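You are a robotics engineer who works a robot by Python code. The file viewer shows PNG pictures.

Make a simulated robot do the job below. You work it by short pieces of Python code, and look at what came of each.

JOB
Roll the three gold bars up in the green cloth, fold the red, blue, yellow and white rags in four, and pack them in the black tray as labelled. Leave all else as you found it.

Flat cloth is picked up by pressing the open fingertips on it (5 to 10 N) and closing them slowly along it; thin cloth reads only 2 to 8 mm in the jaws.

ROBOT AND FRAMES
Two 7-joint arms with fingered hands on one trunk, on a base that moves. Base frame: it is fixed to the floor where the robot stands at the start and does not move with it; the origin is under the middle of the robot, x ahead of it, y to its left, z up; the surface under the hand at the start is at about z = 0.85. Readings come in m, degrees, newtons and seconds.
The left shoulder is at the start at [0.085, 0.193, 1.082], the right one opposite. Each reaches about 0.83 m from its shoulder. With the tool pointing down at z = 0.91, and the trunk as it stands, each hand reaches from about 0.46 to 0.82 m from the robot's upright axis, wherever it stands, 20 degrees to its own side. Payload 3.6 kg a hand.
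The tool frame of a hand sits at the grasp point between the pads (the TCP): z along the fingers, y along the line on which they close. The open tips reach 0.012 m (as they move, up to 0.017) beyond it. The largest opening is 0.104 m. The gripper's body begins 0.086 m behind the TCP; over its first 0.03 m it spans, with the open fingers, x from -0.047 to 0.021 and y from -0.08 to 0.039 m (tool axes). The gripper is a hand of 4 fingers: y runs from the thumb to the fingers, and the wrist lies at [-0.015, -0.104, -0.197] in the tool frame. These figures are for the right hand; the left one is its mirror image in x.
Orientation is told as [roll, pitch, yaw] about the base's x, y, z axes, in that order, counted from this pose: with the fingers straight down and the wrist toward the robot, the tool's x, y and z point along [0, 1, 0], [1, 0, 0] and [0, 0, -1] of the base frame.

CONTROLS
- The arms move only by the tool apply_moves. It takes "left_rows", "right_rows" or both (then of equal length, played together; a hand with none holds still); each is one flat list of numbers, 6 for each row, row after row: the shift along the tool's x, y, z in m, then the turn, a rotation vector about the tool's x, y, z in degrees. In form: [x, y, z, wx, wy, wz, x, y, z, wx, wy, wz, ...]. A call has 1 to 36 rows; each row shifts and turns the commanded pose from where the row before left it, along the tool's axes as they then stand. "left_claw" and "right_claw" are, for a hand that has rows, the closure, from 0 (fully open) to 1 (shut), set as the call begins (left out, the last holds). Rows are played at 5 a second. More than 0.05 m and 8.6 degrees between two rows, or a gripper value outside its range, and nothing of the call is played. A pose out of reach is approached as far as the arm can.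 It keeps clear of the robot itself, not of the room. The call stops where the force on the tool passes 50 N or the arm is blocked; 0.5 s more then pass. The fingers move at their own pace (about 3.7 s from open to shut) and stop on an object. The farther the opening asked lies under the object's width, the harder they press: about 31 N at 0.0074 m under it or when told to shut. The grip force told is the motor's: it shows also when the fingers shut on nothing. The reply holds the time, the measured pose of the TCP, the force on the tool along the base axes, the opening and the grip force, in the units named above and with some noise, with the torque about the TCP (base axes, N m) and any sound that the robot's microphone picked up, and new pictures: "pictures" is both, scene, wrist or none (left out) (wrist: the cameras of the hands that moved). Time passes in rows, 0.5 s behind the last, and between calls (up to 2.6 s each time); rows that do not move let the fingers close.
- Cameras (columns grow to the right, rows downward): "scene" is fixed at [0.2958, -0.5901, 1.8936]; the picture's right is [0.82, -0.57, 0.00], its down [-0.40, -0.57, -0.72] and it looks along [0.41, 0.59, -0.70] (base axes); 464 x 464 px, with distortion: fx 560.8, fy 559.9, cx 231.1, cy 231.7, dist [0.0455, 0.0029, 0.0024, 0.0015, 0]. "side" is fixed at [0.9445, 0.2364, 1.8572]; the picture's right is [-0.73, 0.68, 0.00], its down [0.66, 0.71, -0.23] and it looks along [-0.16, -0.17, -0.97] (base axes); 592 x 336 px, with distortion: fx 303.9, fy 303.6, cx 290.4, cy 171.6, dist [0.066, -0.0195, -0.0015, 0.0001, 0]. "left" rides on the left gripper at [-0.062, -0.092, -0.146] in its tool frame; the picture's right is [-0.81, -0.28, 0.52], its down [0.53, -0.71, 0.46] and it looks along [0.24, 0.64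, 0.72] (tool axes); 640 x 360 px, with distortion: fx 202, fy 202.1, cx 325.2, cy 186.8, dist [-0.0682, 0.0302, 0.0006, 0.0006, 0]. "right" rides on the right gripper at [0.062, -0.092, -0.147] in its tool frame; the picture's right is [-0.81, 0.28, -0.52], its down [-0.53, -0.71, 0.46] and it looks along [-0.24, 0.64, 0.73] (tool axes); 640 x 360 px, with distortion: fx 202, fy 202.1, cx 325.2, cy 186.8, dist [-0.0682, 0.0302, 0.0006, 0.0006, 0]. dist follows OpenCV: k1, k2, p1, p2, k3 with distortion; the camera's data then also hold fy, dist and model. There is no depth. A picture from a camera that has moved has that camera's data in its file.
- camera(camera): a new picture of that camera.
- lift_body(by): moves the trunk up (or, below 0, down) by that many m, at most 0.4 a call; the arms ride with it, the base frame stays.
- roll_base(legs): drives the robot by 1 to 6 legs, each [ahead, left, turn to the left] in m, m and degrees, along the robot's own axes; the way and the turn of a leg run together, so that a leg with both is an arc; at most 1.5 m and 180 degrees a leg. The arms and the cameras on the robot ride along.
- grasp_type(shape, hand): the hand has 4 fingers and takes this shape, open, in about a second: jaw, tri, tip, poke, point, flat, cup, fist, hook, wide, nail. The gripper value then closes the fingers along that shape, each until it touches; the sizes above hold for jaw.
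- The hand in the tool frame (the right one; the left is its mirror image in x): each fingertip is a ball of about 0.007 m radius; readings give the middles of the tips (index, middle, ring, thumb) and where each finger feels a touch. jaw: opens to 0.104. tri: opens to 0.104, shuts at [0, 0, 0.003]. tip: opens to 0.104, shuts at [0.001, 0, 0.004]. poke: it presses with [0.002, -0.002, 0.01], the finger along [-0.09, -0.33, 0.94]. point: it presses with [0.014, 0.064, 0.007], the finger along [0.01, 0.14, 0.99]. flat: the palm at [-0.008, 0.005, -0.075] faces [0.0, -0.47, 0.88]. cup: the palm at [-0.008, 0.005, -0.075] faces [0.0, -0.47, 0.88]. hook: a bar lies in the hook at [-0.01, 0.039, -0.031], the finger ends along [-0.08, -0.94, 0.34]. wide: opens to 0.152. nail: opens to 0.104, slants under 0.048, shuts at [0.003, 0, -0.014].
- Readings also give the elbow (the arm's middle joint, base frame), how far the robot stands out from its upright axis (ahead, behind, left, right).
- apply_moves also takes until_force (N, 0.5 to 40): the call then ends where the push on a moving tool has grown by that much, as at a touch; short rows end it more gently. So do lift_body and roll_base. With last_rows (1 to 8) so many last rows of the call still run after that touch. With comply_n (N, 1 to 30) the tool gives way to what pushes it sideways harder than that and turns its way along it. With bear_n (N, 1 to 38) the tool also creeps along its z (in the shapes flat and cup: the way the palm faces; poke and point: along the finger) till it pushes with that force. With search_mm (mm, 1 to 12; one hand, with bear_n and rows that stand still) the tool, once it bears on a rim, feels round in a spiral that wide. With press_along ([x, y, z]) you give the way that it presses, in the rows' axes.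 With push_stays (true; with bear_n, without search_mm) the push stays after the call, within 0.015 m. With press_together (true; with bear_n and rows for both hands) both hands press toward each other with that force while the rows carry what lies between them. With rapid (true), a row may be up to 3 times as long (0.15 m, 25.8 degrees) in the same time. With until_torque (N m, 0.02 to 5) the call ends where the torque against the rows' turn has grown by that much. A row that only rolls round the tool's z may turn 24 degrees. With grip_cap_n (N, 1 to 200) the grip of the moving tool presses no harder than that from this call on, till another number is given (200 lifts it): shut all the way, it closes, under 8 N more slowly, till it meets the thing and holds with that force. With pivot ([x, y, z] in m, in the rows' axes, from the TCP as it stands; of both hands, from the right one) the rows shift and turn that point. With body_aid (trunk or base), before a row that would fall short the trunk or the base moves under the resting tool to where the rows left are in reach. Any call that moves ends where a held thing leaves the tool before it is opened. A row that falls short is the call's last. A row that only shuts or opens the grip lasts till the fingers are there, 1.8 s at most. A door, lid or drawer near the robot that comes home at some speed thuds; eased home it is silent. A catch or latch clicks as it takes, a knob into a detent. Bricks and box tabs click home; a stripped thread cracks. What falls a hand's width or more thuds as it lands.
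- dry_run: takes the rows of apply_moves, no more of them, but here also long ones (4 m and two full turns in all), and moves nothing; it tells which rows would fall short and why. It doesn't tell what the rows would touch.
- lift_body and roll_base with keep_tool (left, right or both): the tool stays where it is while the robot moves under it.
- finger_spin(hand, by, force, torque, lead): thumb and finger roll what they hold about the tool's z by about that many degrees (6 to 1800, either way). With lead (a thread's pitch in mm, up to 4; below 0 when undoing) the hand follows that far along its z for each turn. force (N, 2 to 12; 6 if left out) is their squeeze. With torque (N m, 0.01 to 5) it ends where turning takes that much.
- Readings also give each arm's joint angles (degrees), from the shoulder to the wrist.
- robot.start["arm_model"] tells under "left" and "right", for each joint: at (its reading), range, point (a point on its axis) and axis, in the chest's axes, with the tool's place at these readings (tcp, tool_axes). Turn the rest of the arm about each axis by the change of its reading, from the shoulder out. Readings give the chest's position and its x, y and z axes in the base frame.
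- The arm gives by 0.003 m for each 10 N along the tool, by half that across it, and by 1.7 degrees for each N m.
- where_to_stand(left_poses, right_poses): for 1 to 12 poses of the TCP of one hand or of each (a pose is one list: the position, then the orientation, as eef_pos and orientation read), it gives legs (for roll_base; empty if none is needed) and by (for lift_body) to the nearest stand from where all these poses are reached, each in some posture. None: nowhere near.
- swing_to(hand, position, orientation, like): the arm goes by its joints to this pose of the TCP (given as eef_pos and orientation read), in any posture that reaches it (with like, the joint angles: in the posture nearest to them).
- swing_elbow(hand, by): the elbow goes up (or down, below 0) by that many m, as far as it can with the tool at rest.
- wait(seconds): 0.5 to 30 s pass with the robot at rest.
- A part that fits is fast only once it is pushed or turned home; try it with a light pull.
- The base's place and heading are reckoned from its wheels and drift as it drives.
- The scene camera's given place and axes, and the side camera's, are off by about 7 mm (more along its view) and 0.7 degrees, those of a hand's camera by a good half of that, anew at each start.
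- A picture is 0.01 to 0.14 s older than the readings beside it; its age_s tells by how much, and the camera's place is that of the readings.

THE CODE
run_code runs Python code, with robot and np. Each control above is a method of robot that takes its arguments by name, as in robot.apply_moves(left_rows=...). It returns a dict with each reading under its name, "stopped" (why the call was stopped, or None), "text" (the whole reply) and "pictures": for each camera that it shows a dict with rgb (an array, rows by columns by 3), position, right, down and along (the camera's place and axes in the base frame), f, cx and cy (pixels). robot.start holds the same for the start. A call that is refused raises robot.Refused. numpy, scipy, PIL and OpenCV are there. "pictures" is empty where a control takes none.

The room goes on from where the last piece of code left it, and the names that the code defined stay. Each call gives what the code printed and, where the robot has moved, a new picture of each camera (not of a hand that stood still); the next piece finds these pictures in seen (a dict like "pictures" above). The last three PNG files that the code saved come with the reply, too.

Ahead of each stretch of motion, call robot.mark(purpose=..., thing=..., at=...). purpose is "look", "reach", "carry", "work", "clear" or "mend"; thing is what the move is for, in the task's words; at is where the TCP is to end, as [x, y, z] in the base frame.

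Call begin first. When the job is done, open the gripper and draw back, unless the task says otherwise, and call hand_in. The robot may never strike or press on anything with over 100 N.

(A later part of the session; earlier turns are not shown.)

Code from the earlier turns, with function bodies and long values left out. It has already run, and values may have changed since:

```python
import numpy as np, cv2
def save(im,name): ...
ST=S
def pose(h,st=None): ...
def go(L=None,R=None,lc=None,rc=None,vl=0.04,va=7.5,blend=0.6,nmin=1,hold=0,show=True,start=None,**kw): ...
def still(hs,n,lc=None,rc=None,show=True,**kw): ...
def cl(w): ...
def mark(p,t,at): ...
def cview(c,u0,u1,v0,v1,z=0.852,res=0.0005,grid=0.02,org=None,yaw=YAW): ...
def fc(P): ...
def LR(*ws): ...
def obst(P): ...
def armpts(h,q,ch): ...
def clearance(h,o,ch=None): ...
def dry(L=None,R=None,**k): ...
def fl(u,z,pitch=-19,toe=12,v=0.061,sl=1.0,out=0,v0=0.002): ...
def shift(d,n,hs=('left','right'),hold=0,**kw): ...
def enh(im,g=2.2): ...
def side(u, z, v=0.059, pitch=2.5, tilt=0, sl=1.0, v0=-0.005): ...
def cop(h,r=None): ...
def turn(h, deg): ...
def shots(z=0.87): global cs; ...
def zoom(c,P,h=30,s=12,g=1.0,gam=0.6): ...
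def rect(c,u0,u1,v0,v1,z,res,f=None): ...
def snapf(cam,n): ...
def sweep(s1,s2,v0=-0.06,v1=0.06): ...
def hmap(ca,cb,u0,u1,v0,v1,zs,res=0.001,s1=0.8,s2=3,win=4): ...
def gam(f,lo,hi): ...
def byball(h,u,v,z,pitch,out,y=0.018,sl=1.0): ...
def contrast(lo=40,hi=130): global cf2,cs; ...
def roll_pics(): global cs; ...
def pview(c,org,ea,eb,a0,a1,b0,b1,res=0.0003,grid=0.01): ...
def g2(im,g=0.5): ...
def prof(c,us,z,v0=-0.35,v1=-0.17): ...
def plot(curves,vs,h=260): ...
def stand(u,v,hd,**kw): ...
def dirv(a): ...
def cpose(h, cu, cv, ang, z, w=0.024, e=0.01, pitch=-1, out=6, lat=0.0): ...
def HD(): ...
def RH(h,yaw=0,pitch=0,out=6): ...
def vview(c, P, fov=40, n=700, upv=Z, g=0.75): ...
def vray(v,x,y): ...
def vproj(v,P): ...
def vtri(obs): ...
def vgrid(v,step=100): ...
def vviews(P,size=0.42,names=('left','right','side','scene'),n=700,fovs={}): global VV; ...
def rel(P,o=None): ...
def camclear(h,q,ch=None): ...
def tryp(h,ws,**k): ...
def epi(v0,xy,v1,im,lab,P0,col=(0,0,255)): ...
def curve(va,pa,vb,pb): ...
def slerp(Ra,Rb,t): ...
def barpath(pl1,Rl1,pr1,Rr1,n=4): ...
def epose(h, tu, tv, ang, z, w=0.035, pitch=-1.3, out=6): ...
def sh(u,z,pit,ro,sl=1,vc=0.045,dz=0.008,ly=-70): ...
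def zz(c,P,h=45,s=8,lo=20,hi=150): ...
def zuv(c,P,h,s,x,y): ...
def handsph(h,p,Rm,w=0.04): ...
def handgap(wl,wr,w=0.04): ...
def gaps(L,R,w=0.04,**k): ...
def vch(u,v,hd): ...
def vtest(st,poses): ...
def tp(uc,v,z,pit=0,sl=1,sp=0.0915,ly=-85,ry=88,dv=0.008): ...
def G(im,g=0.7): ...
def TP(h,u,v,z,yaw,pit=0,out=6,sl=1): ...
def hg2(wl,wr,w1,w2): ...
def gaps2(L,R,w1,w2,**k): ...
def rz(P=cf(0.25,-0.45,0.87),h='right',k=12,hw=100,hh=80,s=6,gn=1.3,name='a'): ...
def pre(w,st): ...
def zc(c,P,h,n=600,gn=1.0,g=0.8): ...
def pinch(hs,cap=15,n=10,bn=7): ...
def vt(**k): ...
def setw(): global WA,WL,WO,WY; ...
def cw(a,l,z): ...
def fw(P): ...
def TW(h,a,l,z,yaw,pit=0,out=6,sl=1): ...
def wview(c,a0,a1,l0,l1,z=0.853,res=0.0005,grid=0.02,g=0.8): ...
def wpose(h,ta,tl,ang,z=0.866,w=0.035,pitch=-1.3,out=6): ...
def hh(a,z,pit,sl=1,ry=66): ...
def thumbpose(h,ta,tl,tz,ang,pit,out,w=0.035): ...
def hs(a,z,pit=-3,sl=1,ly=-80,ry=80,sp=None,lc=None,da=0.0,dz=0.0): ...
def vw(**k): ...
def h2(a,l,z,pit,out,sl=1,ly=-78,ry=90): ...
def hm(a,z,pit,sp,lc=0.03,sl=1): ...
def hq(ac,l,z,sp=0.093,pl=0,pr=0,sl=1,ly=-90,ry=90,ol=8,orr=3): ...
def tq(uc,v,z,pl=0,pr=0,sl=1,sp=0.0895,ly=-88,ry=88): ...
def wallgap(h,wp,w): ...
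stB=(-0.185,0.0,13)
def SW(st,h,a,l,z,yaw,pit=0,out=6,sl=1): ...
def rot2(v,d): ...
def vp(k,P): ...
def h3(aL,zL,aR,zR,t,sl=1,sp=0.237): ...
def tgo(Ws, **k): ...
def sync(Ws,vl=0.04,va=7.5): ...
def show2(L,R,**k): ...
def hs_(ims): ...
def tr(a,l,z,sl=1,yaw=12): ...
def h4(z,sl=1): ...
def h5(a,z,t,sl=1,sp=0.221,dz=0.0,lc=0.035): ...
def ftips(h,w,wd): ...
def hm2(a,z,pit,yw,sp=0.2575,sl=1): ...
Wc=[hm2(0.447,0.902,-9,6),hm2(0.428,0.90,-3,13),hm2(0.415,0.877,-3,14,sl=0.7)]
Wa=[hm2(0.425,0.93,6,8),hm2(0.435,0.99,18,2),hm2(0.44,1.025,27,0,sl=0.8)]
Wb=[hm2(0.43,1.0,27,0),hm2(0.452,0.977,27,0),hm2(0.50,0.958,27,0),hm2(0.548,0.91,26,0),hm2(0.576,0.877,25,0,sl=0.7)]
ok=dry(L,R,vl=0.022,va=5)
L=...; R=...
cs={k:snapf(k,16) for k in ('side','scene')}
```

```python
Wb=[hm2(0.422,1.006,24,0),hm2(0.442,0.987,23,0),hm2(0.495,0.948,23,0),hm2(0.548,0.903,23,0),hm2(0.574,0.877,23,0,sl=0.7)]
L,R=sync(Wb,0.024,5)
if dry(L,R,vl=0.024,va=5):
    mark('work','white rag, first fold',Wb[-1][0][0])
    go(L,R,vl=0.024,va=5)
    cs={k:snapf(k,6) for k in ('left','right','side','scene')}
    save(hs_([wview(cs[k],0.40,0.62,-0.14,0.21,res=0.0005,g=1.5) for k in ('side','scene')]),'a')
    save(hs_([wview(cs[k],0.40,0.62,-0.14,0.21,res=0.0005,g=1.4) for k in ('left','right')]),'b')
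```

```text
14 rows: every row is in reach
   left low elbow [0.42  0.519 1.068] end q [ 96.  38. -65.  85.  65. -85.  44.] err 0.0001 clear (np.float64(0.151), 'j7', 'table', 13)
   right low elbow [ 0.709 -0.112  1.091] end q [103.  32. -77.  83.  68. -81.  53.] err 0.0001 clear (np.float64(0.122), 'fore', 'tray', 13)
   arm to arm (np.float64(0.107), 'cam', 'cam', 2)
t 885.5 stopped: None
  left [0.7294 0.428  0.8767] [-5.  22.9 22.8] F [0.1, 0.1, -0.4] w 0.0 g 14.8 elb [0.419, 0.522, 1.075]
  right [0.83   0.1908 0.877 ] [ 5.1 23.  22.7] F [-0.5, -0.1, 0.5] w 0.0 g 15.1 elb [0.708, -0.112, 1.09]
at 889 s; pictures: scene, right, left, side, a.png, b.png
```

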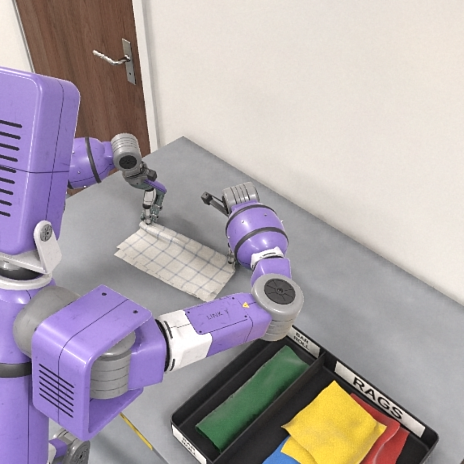

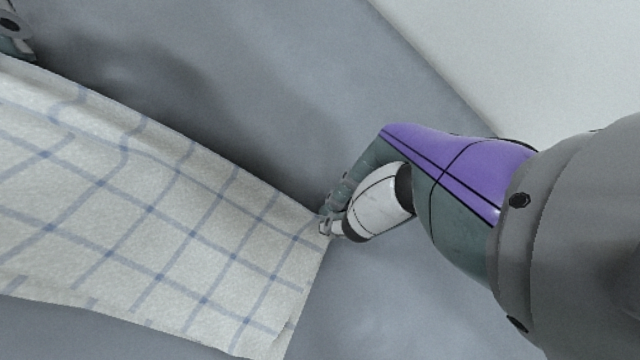

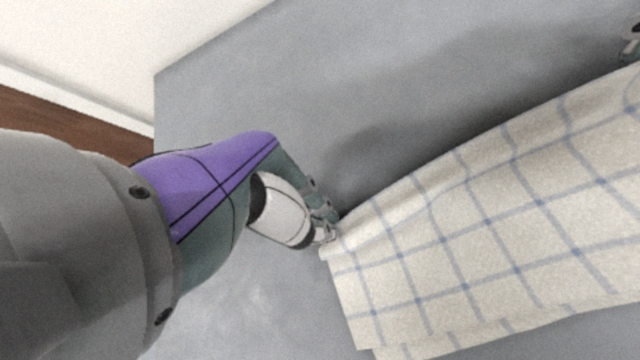

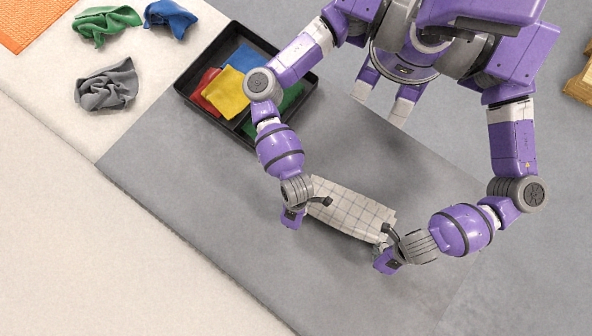

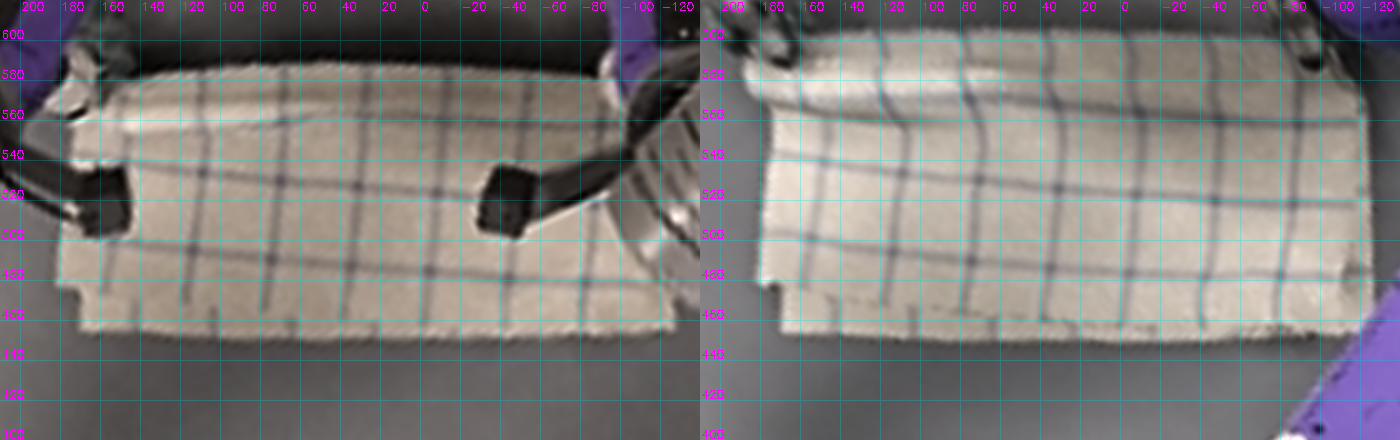

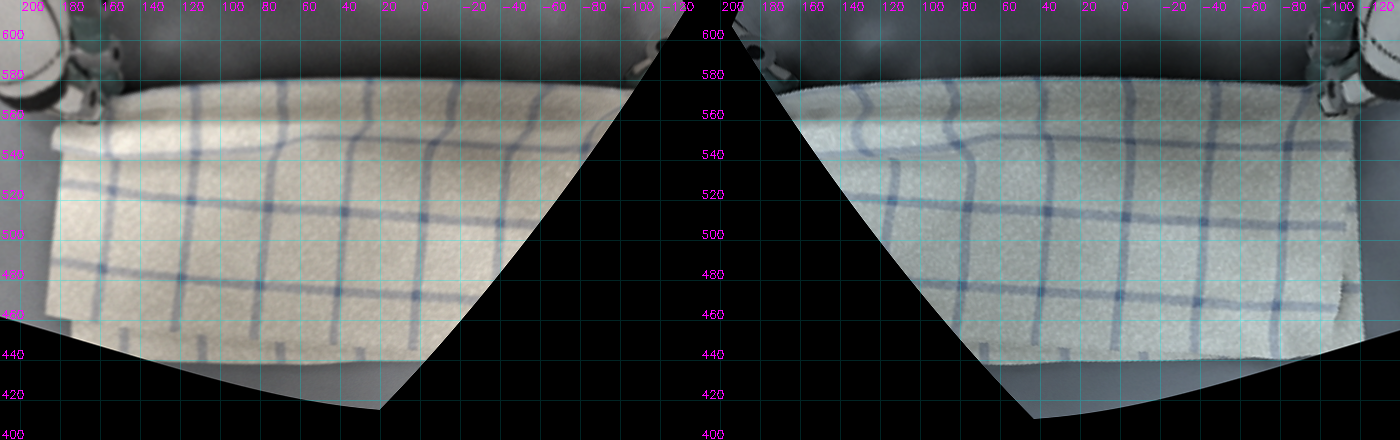

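```python
Wc=[hm2(0.586,0.876,17,0,0.259,0.3),hm2(0.606,0.876,9,0,0.272,0.6),hm2(0.612,0.885,6,0,0.295,0.8),hm2(0.608,0.91,4,0,0.305)]
L,R=sync(Wc,0.015,6)
print(ftips('left',Wc[0][0],0.03),ftips('left',Wc[1][0],0.042))
mark('clear','white rag',L[-1][0])
go(L,R,vl=0.015,va=6,lc=cl(0.042),rc=cl(0.042),blend=0.4)
cs={k:snapf(k,6) for k in ('left','right','side','scene')}
save(hs_([wview(cs[k],0.40,0.62,-0.14,0.21,res=0.0005,g=1.5) for k in ('side','scene')]),'a')
save(hs_([wview(cs[k],0.40,0.62,-0.14,0.21,res=0.0005,g=1.4) for k in ('left','right')]),'b')
```

```text
[[0.606  0.1532 0.8663]
 [0.6056 0.1701 0.8648]
 [0.6073 0.1869 0.867 ]
 [0.5637 0.1593 0.8799]] [[0.6331 0.1597 0.8682]
 [0.6329 0.1766 0.8667]
 [0.6343 0.1934 0.8691]
 [0.5774 0.1658 0.8777]]
t 891.9 stopped: None
  left [0.7535 0.4636 0.9107] [-5.   4.2 22.6] F [0.2, 0.2, -0.2] w 0.0409 g 0.1 elb [0.383, 0.5431, 1.077]
  right [0.8699 0.1817 0.9104] [ 5.   4.2 22.7] F [-0.6, 0.2, 0.6] w 0.04 g 0.1 elb [0.704, -0.156, 1.098]
at 892 s; pictures: scene, right, left, side, a.png, b.png
```

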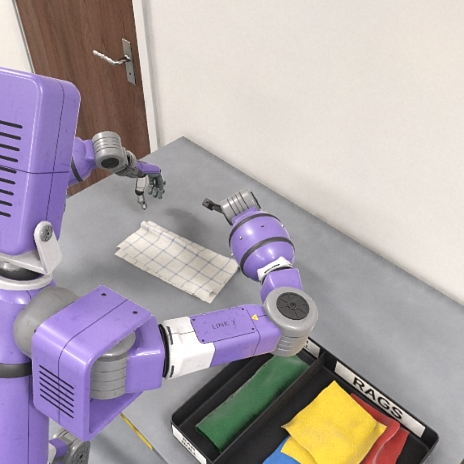

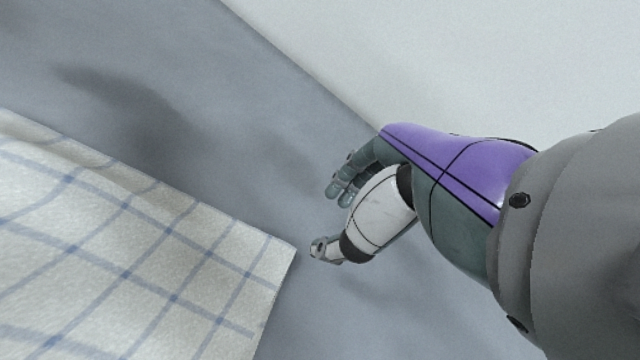

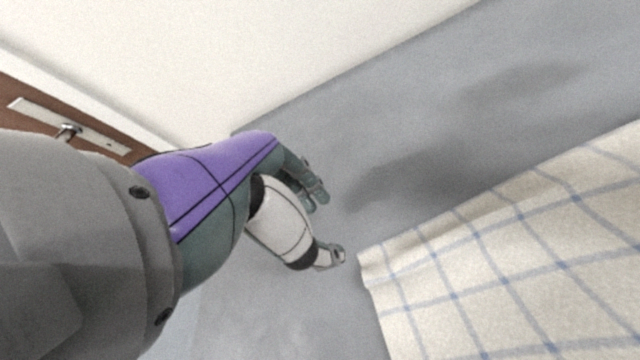

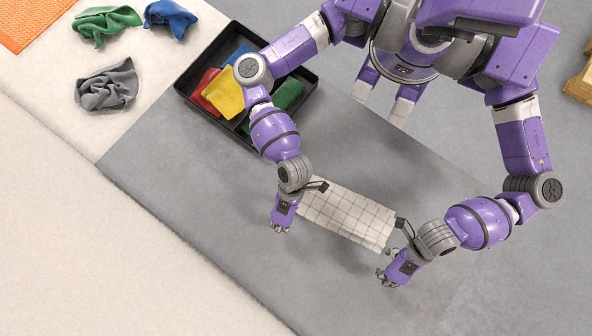

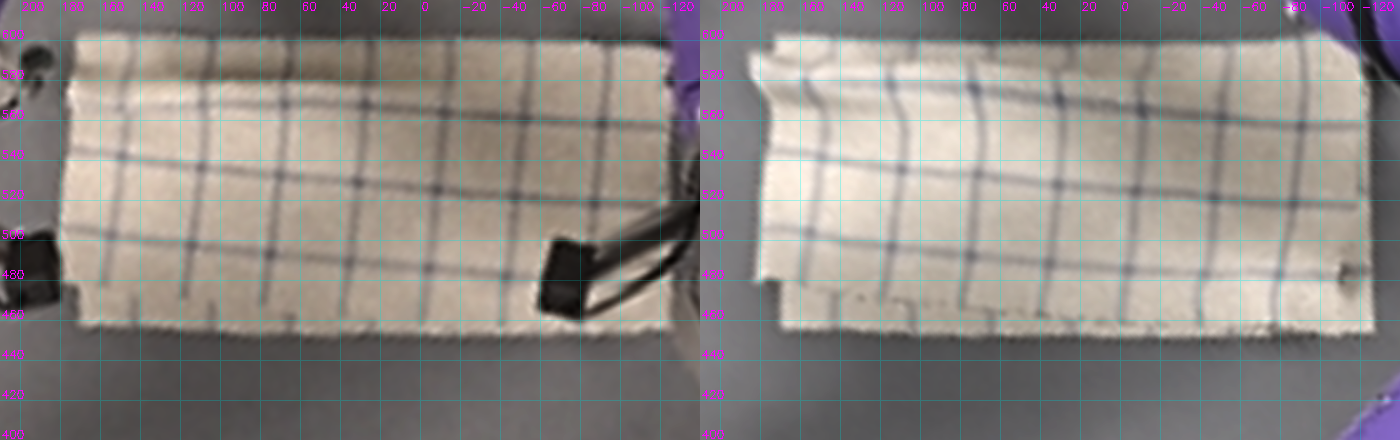

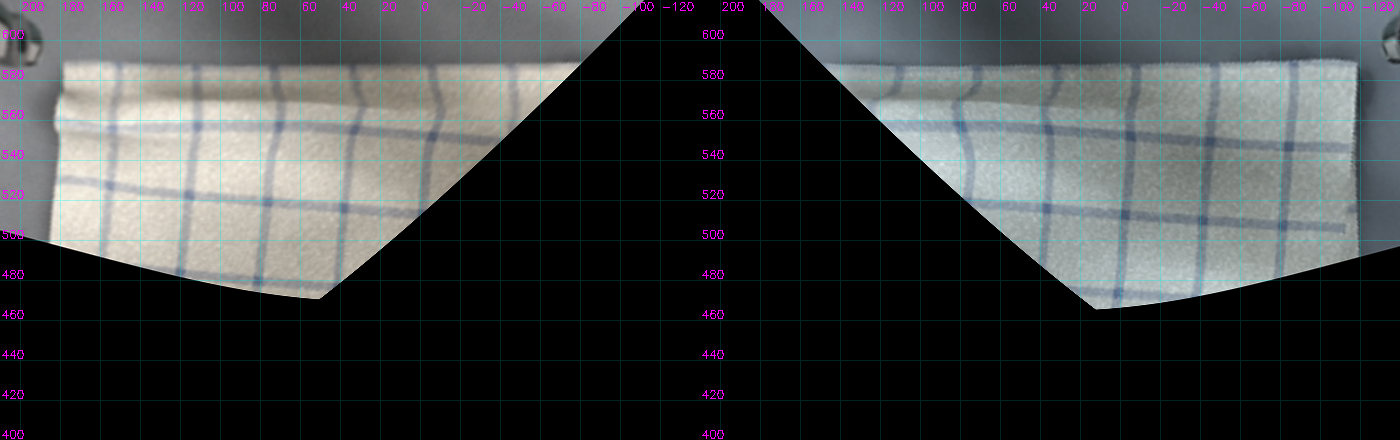

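```python
W=[TW('left',0.575,0.16,0.90,0,-1,4),TW('left',0.5595,0.150,0.889,0,-1,4),TW('left',0.5595,0.150,0.8675,0,-1,4,0.6)]
mark('work','white rag, ruck',W[-1][0])
go(L=W,vl=0.018,lc=cl(0.025),blend=0.4)
still(('left',),3,bear_n=5,show=False)
shift(-0.013*WA,6,hs=('left',),left_claw=cl(0.051),bear_n=5)
cs={k:snapf(k,6) for k in ('left','right','side','scene')}
save(hs_([wview(cs[k],0.40,0.62,-0.14,0.21,res=0.0005,g=1.5) for k in ('left','scene')]),'a')
```

```text
t 893.9 stopped: None
  left [0.7194 0.414  0.8665] [-4.1 -1.  22.7] F [0.2, 0.0, -0.1] w 0.0248 g 0.0 elb [0.358, 0.544, 1.052]
t 896.6 stopped: None
  left [0.7084 0.4083 0.864 ] [-4.2 -0.9 22.7] F [0.0, -0.1, 6.8] w 0.052 g 0.0 elb [0.352, 0.546, 1.05]
at 897 s; pictures: scene, left, side, a.png
```

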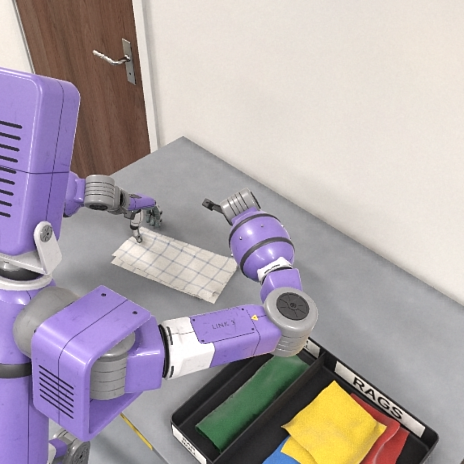

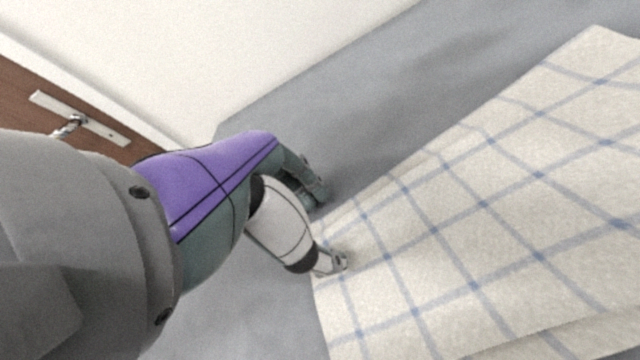

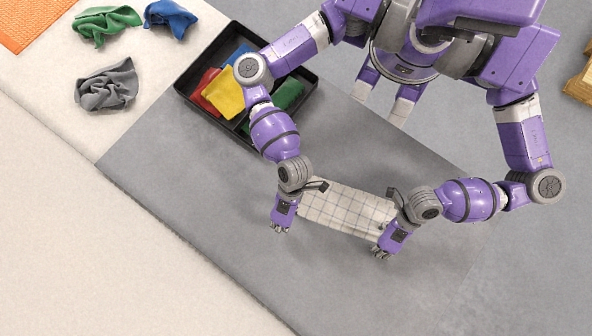

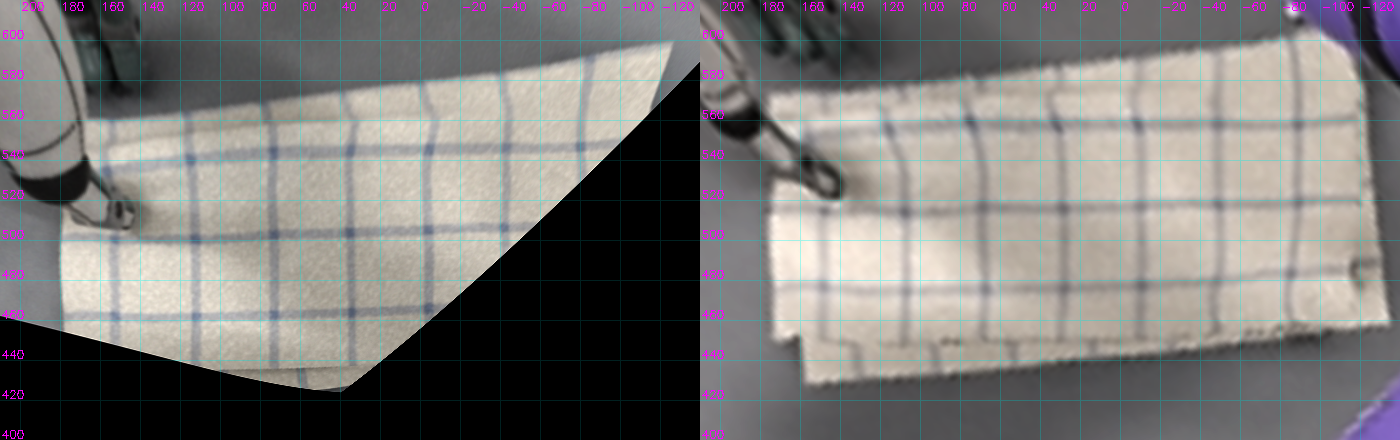

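```python
def h4(z,sl=1): return TW('left',0.559,0.030,z,-86,-0.6,7,sl),TW('right',0.463,0.023,z,93,-0.8,3,sl)
p,Rm=pose('left'); pr_,Rr_=pose('right')
Ws=[((p+[0,0,0.022],Rm,1),(pr_+[0,0,0.004]-0.008*WA,Rr_,1)),(TW('left',0.56,0.13,0.92,-40,0,6),TW('right',0.53,-0.08,0.925,44,2,4)),(TW('left',0.562,0.055,0.913,-81,0,7),TW('right',0.465,-0.002,0.913,87,0,3)),h4(0.888)]
Wd=[h4(0.8675,0.6)]
L,R=sync(Ws+Wd,0.03,7.5)
print(gaps2(L,R,0.045,0.042,vl=0.03))
if dry(L,R,vl=0.03):
    L,R=sync(Ws,0.03,7.5)
    mark('reach','white rag, second fold',Wd[0][0][0])
    go(L,R,vl=0.03,lc=cl(0.042))
    cs={k:snapf(k,8) for k in ('left','right','side','scene')}
    save(hs_([wview(cs[k],0.40,0.62,-0.15,0.20,res=0.0004,g=1.3) for k in ('right','left')]),'b')
    print(ST['left_gripper_width'],ST['right_gripper_width'],camclear('left',np.array(ST['left_joint angles'],float)))
```

```text
[0.146, 0.143, 0.144, 0.151, 0.162, 0.159, 0.139, 0.12, 0.097, 0.075, 0.051, 0.03, 0.028, 0.03, 0.031, 0.026, 0.026, 0.026]
18 rows: every row is in reach
   left low elbow [0.351 0.545 1.05 ] end q [ 96.  25. -69.  69. 100. -72. -49.] err 0.0002 clear (np.float64(0.123), 'j7', 'table', 0)
   right low elbow [ 0.701 -0.111  1.062] end q [ 97.  31. -79.  96.  95. -61. -35.] err 0.0001 clear (np.float64(0.092), 'fore', 'tray', 17)
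   arm to arm (np.float64(0.098), 'j7', 'j7', 16)
t 900.5 stopped: None
  left [0.7648 0.304  0.8846] [ -6.8  -0.7 -63.2] F [0.0, 0.4, 0.1] w 0.0416 g 0.0 elb [0.468, 0.477, 1.061]
  right [0.6805 0.2606 0.8877] [  2.9  -0.7 115.5] F [-0.6, 0.1, 0.7] w 0.04 g 0.0 elb [0.704, -0.111, 1.07]
0.0416 0.04 0.021
at 900 s; pictures: scene, right, left, side, b.png
```

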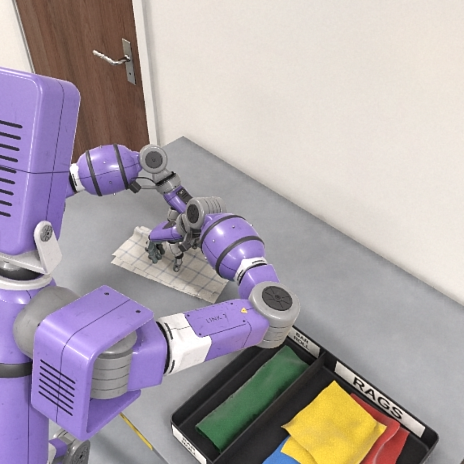

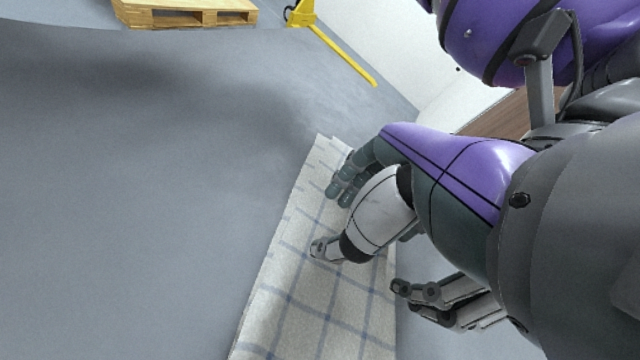

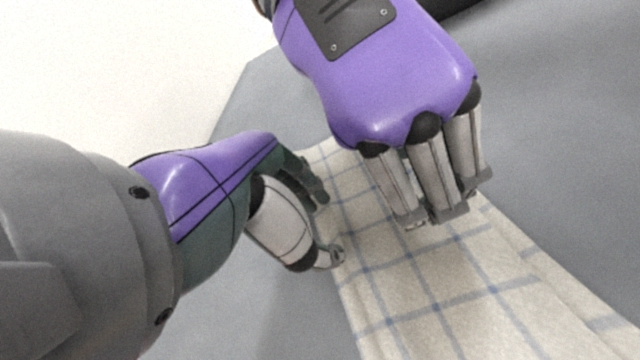

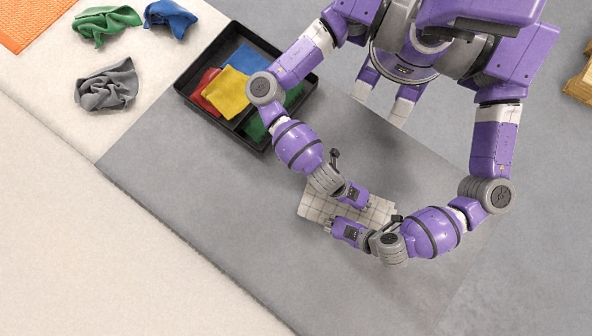

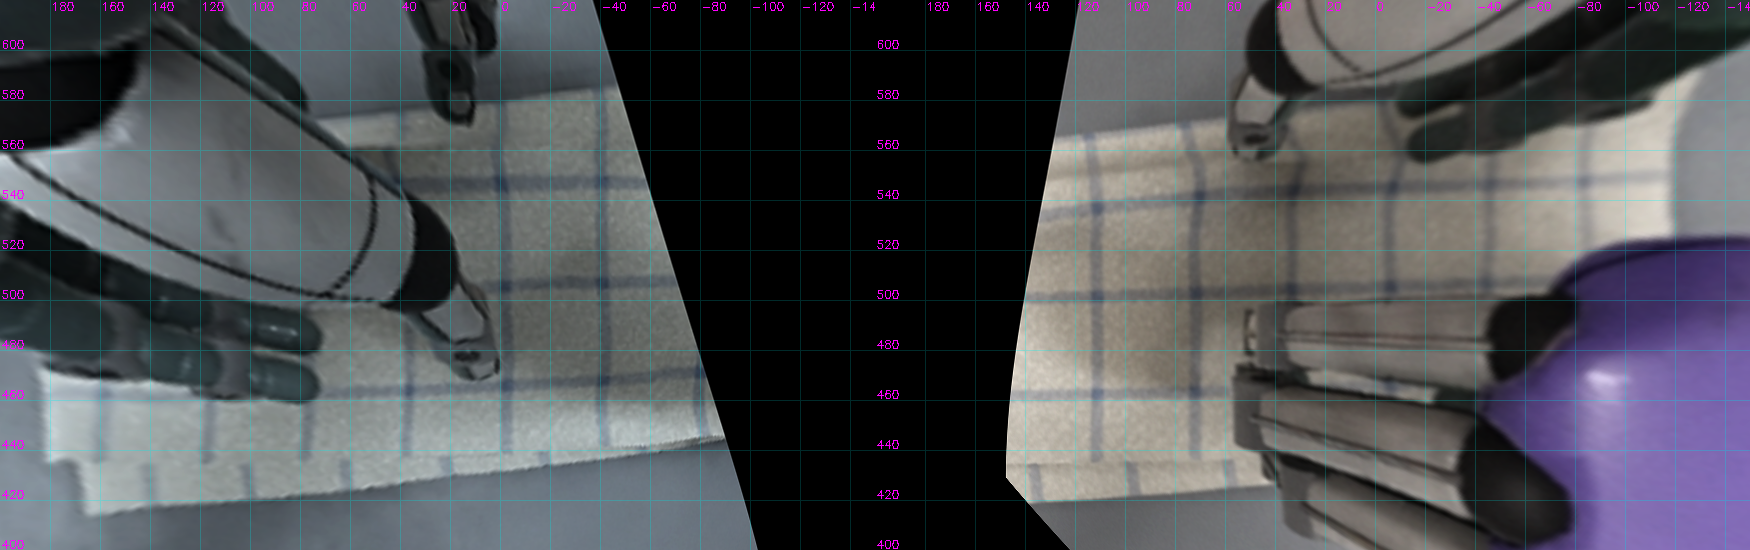

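```python
Wd=[(TW('left',0.559,0.032,0.868,-86,-0.6,7,0.6),TW('right',0.463,0.027,0.8675,93,-0.8,3,0.6))]
L,R=sync(Wd,0.03,7.5)
mark('work','white rag, second fold',L[-1][0])
go(L,R,vl=0.03)
pinch(('left','right'),cap=18,n=11)
print(fw(pose('left')[0]),fw(pose('right')[0]))
cs={k:snapf(k,4) for k in ('left','right')}
save(hs_([zc(cs['right'],pose('right')[0],70,n=800,g=1.1),zc(cs['left'],pose('left')[0],70,n=800,g=1.1)]),'a')
```

```text
t 901.8 stopped: None
  left [0.7656 0.3056 0.8679] [ -7.   -0.3 -63.2] F [0.1, 0.3, 0.0] w 0.0416 g 0.0 elb [0.469, 0.473, 1.055]
  right [0.6787 0.2645 0.8666] [  2.9  -0.7 116. ] F [-0.7, -0.3, 0.6] w 0.04 g 0.0 elb [0.7, -0.106, 1.058]
t 907.9 stopped: None
  left [0.7638 0.3044 0.864 ] [ -7.   -0.4 -63.2] F [-2.7, -0.7, 7.5] w 0.0 g 18.0 elb [0.468, 0.473, 1.052]
  right [0.6791 0.2649 0.8637] [  2.5  -0.8 115.9] F [1.8, 0.9, 6.8] w 0.0 g 17.4 elb [0.699, -0.106, 1.056]
     left_mean force : [-2.73, -0.72, 7.49]
     right_mean force : [1.72, 0.68, 6.91]
[0.5573 0.0314 0.864 ] [0.4639 0.0276 0.8637]
at 908 s; pictures: scene, right, left, side, a.png
```

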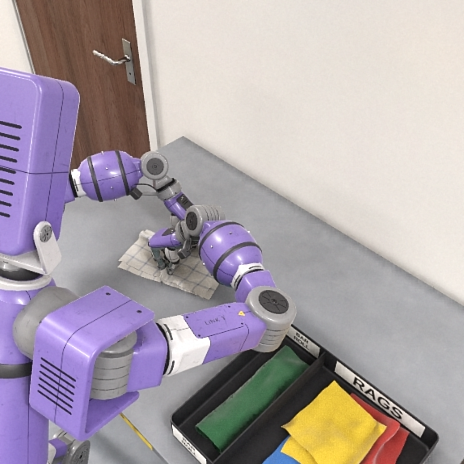

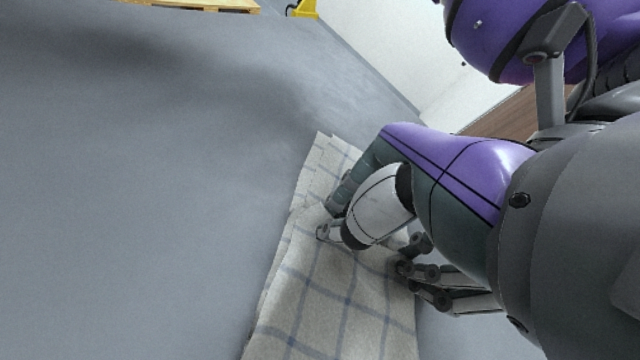

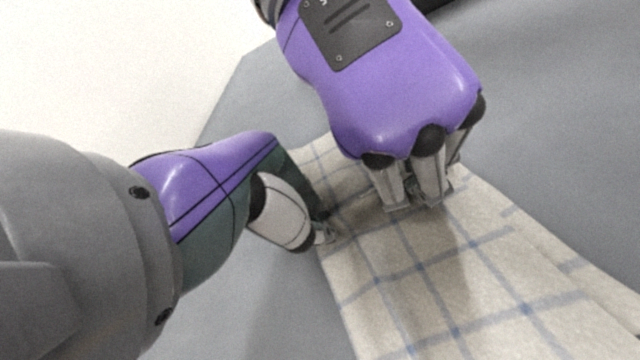

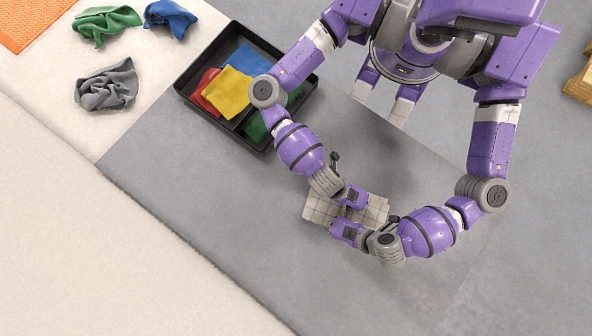

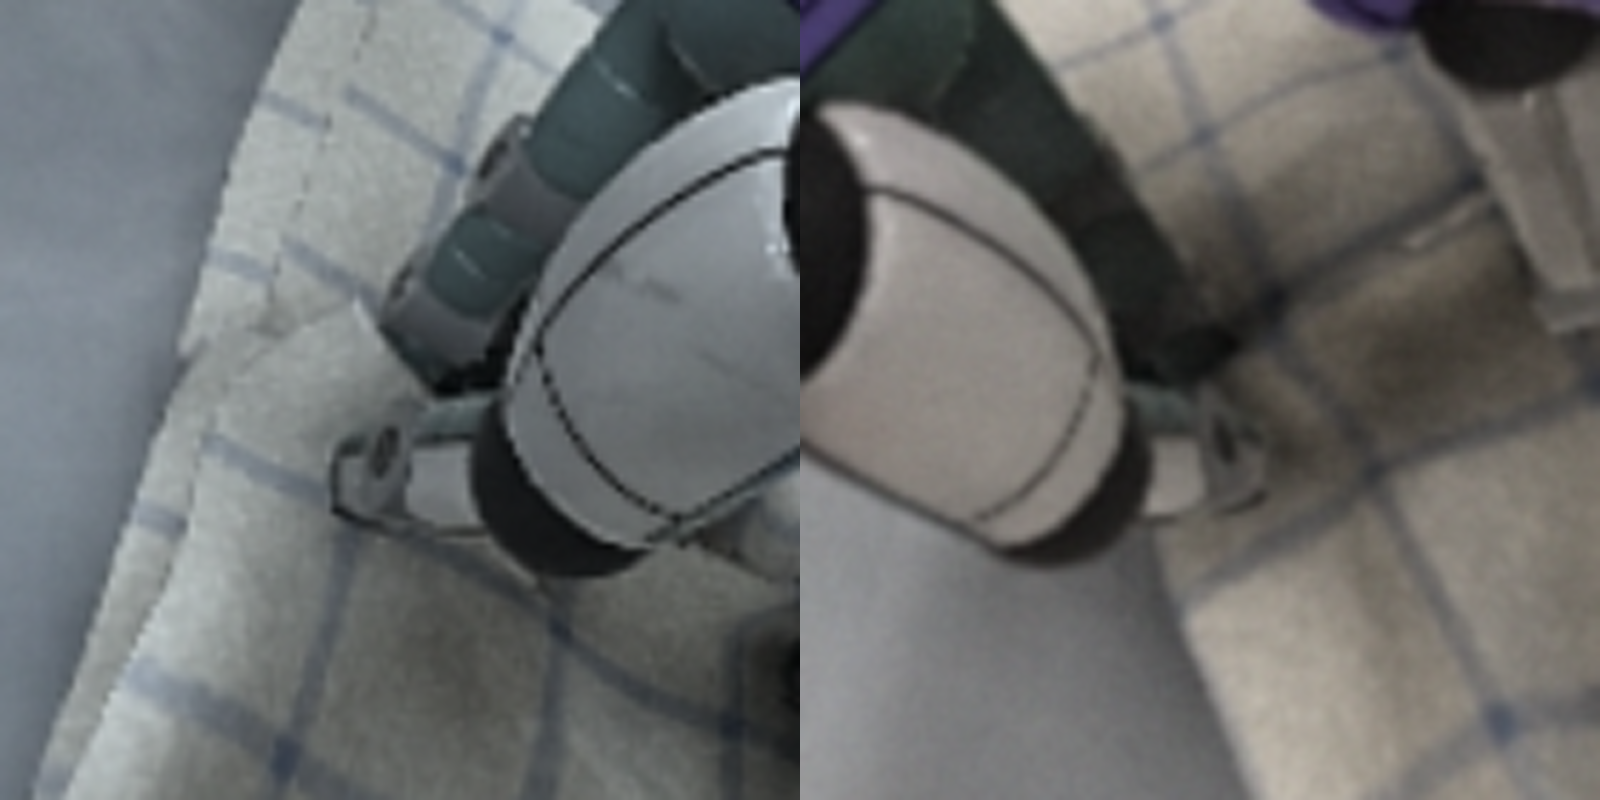

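```python
Ws=[(TW('left',0.5555,0.0315,0.885,-86,-0.6,7,0.5),TW('right',0.4655,0.0275,0.885,93,-0.8,3,0.5)),hq(0.505,0.03,0.98,0.089,ly=-88,ry=90,ol=7),hq(0.48,0.04,1.09,0.089,ly=-88,ry=88,ol=7)]
L,R=sync(Ws,0.025,6); print(gaps2(L,R,0.0,0.0,vl=0.025))
if dry(L,R,vl=0.025):
    mark('work','white rag, second fold',L[-1][0])
    go(L,R,vl=0.025)
    for i in range(4): snapf('side',3)
    cs={k:snapf(k,6) for k in ('left','right','side','scene')}
    VV=vviews(cw(0.48,0.04,1.0),size=0.28,n=600)
    save(np.vstack([np.hstack([G(vgrid(VV[k]),1.5) for k in ('left','right')]),np.hstack([G(vgrid(VV[k]),1.5) for k in ('scene','side')])]),'b')
```

```text
[0.023, 0.023, 0.021, 0.02, 0.019, 0.018, 0.018, 0.018, 0.018, 0.017, 0.017, 0.017, 0.017, 0.017]
14 rows: every row is in reach
   left low elbow [0.467 0.473 1.052] end q [115.  28. -60.  78. 108. -91. -31.] err 0.0001 clear (np.float64(0.121), 'j7', 'table', 0)
   right low elbow [ 0.699 -0.106  1.057] end q [119.  28. -67. 102. 106. -77. -11.] err 0.0002 clear (np.float64(0.088), 'fore', 'tray', 0)
   arm to arm (np.float64(0.09), 'j7', 'j7', 6)
t 911.5 stopped: None
  left [0.7314 0.3008 1.087 ] [ -6.9   0.  -65.3] F [0.2, 0.1, -0.1] w 0.0 g 17.6 elb [0.476, 0.492, 1.154]
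  right [0.6492 0.2661 1.0863] [  3.5   0.  110.8] F [-0.6, 0.0, 0.5] w 0.0 g 18.0 elb [0.7179, -0.089, 1.172]
at 912 s; pictures: scene, right, left, side, b.png
```

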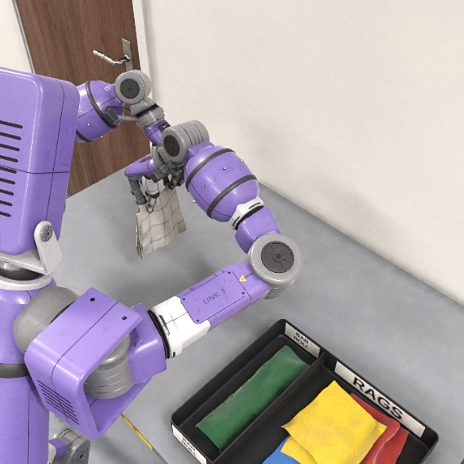

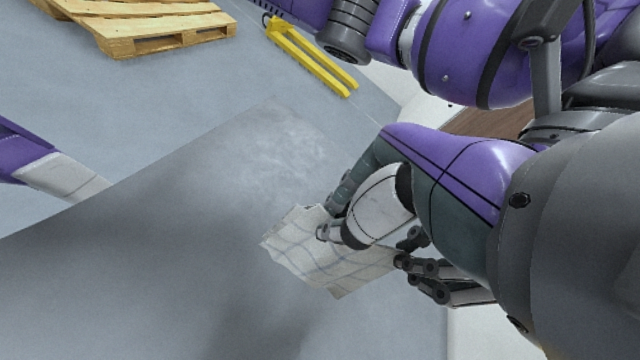

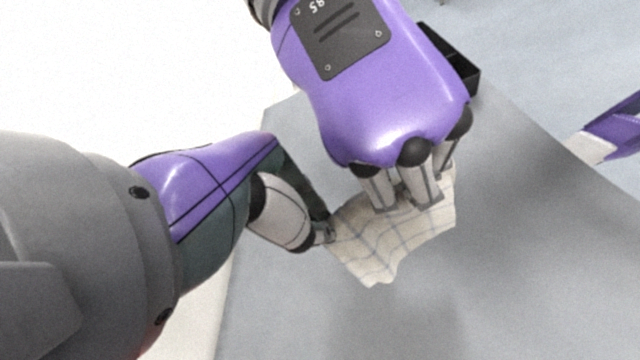

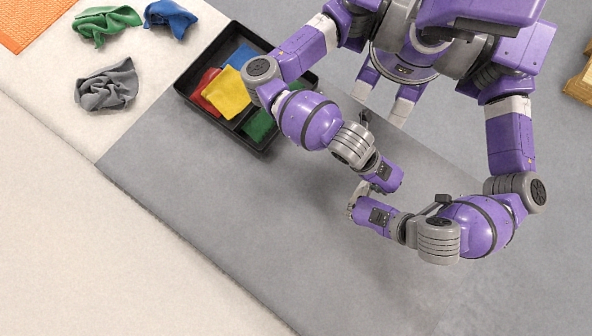

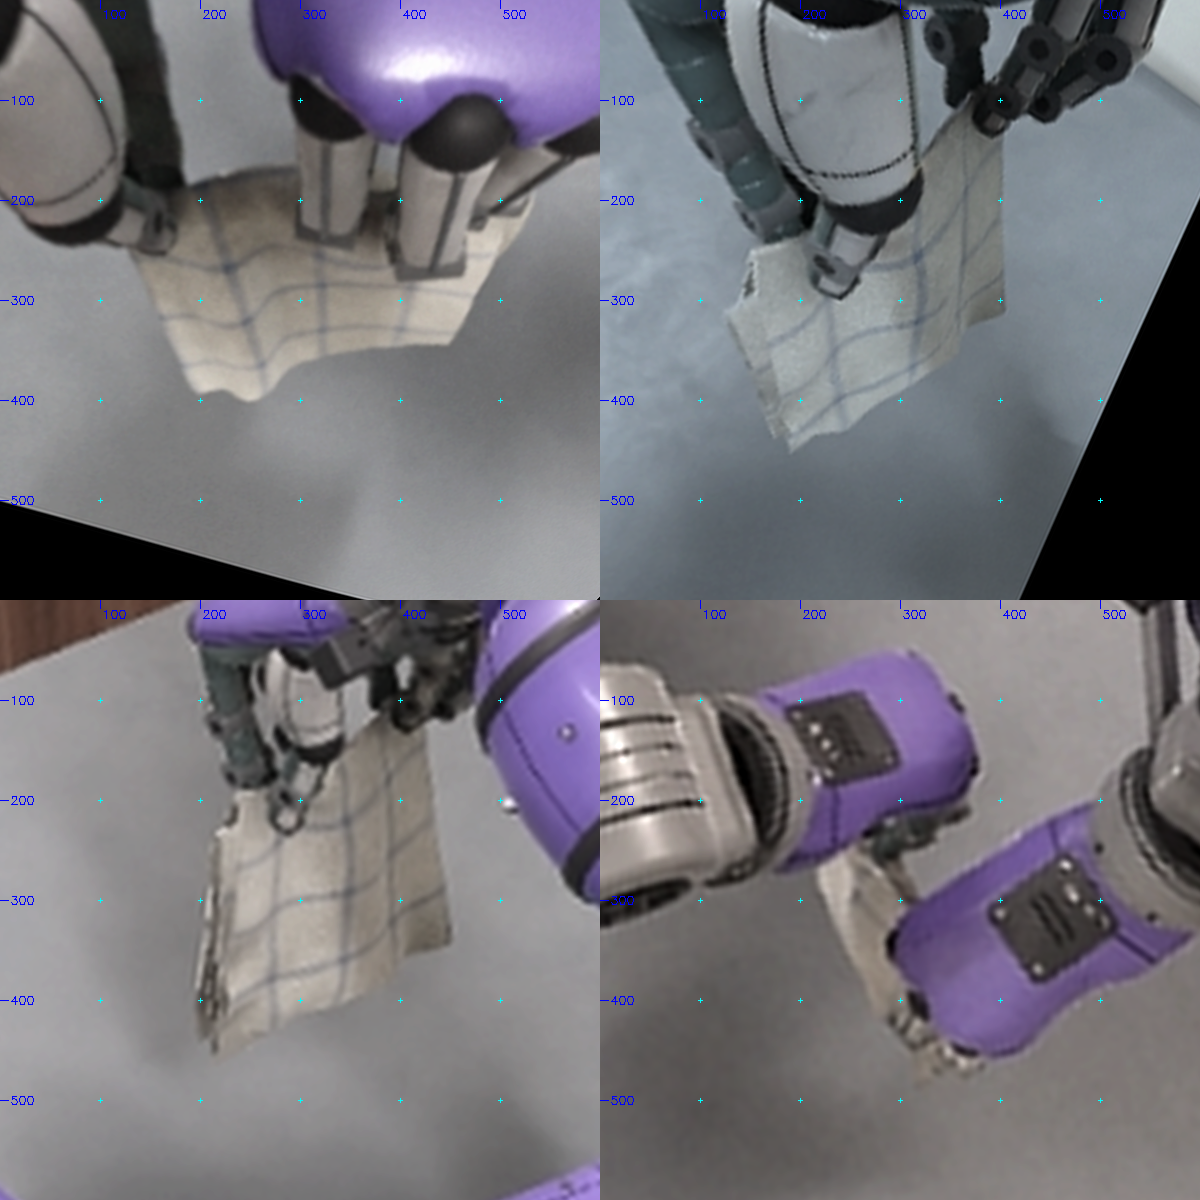

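```python
stN=(-0.35,-0.385,0)
uc=0.113
seq=[(-0.278,1.072,0,0),(-0.282,1.040,0,0),(-0.32,1.018,0,0),(-0.375,0.982,0,0),(-0.43,0.94,2,-5),(-0.478,0.904,4,-9),(-0.496,0.892,6,-10)]
Wt=[tq(uc,v,z,pl,pr,sp=0.089) for v,z,pl,pr in seq]
print(vtest(stN,{'left':[w[0] for w in Wt],'right':[w[1] for w in Wt]}))
print(wallgap('left',Wt[-1][0],0.03),wallgap('right',Wt[-1][1],0.03))
mark('carry','white rag',Wt[-1][0][0])
stand(*stN)
print(fc(pose('left')[0]),fc(pose('right')[0]))
for i in range(4): snapf('side',3)
cs={k:snapf(k,8) for k in ('left','right','side','scene')}
save(hs_([G(cview(cs[k],-0.02,0.36,-0.60,-0.18,z=0.911,res=0.0006),0.55) for k in ('left','right')]),'a')
P=(pose('left')[0]+pose('right')[0])/2-[0,0,0.1]
VV=vviews(P,size=0.28,n=600)
save(np.hstack([G(vgrid(VV[k]),1.3) for k in ('left','right','side')]),'b')
```

```text
{'left': ('err 0.000/0', 'cam', np.float64(0.011), (np.float64(0.095), 'j7', 'tray', 6), array([101.,   8., -73.,  72.,  89., -72., -27.])), 'right': ('err 0.000/0', 'cam', np.float64(0.041), (np.float64(0.076), 'j7', 'tray', 6), array([ 88.,  60., -70., 113., 109., -56., -49.]))}
{'div': 0.134, 'right': 0.019, 'near': 0.123, 'far': 0.129} {'div': 0.129, 'right': 0.023, 'near': 0.033, 'far': 0.223}
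t 916.1 stopped: None
  left [ 0.6732 -0.2017  1.0868] [ -6.9   0.  -78.4] F [0.1, 0.2, -0.3] w 0.0 g 18.1 elb [0.468, 0.043, 1.154]
  right [ 0.5851 -0.217   1.086 ] [ 3.5  0.  97.7] F [-0.7, 0.1, 0.3] w 0.0 g 17.9 elb [0.571, -0.578, 1.171]
[0.1621, -0.327, 9.6] [0.2177, -0.3189, 1.1695]
[ 0.1767 -0.3314  1.0868] [ 0.0873 -0.3323  1.086 ]
at 917 s; pictures: scene, right, left, side, a.png, b.png
```

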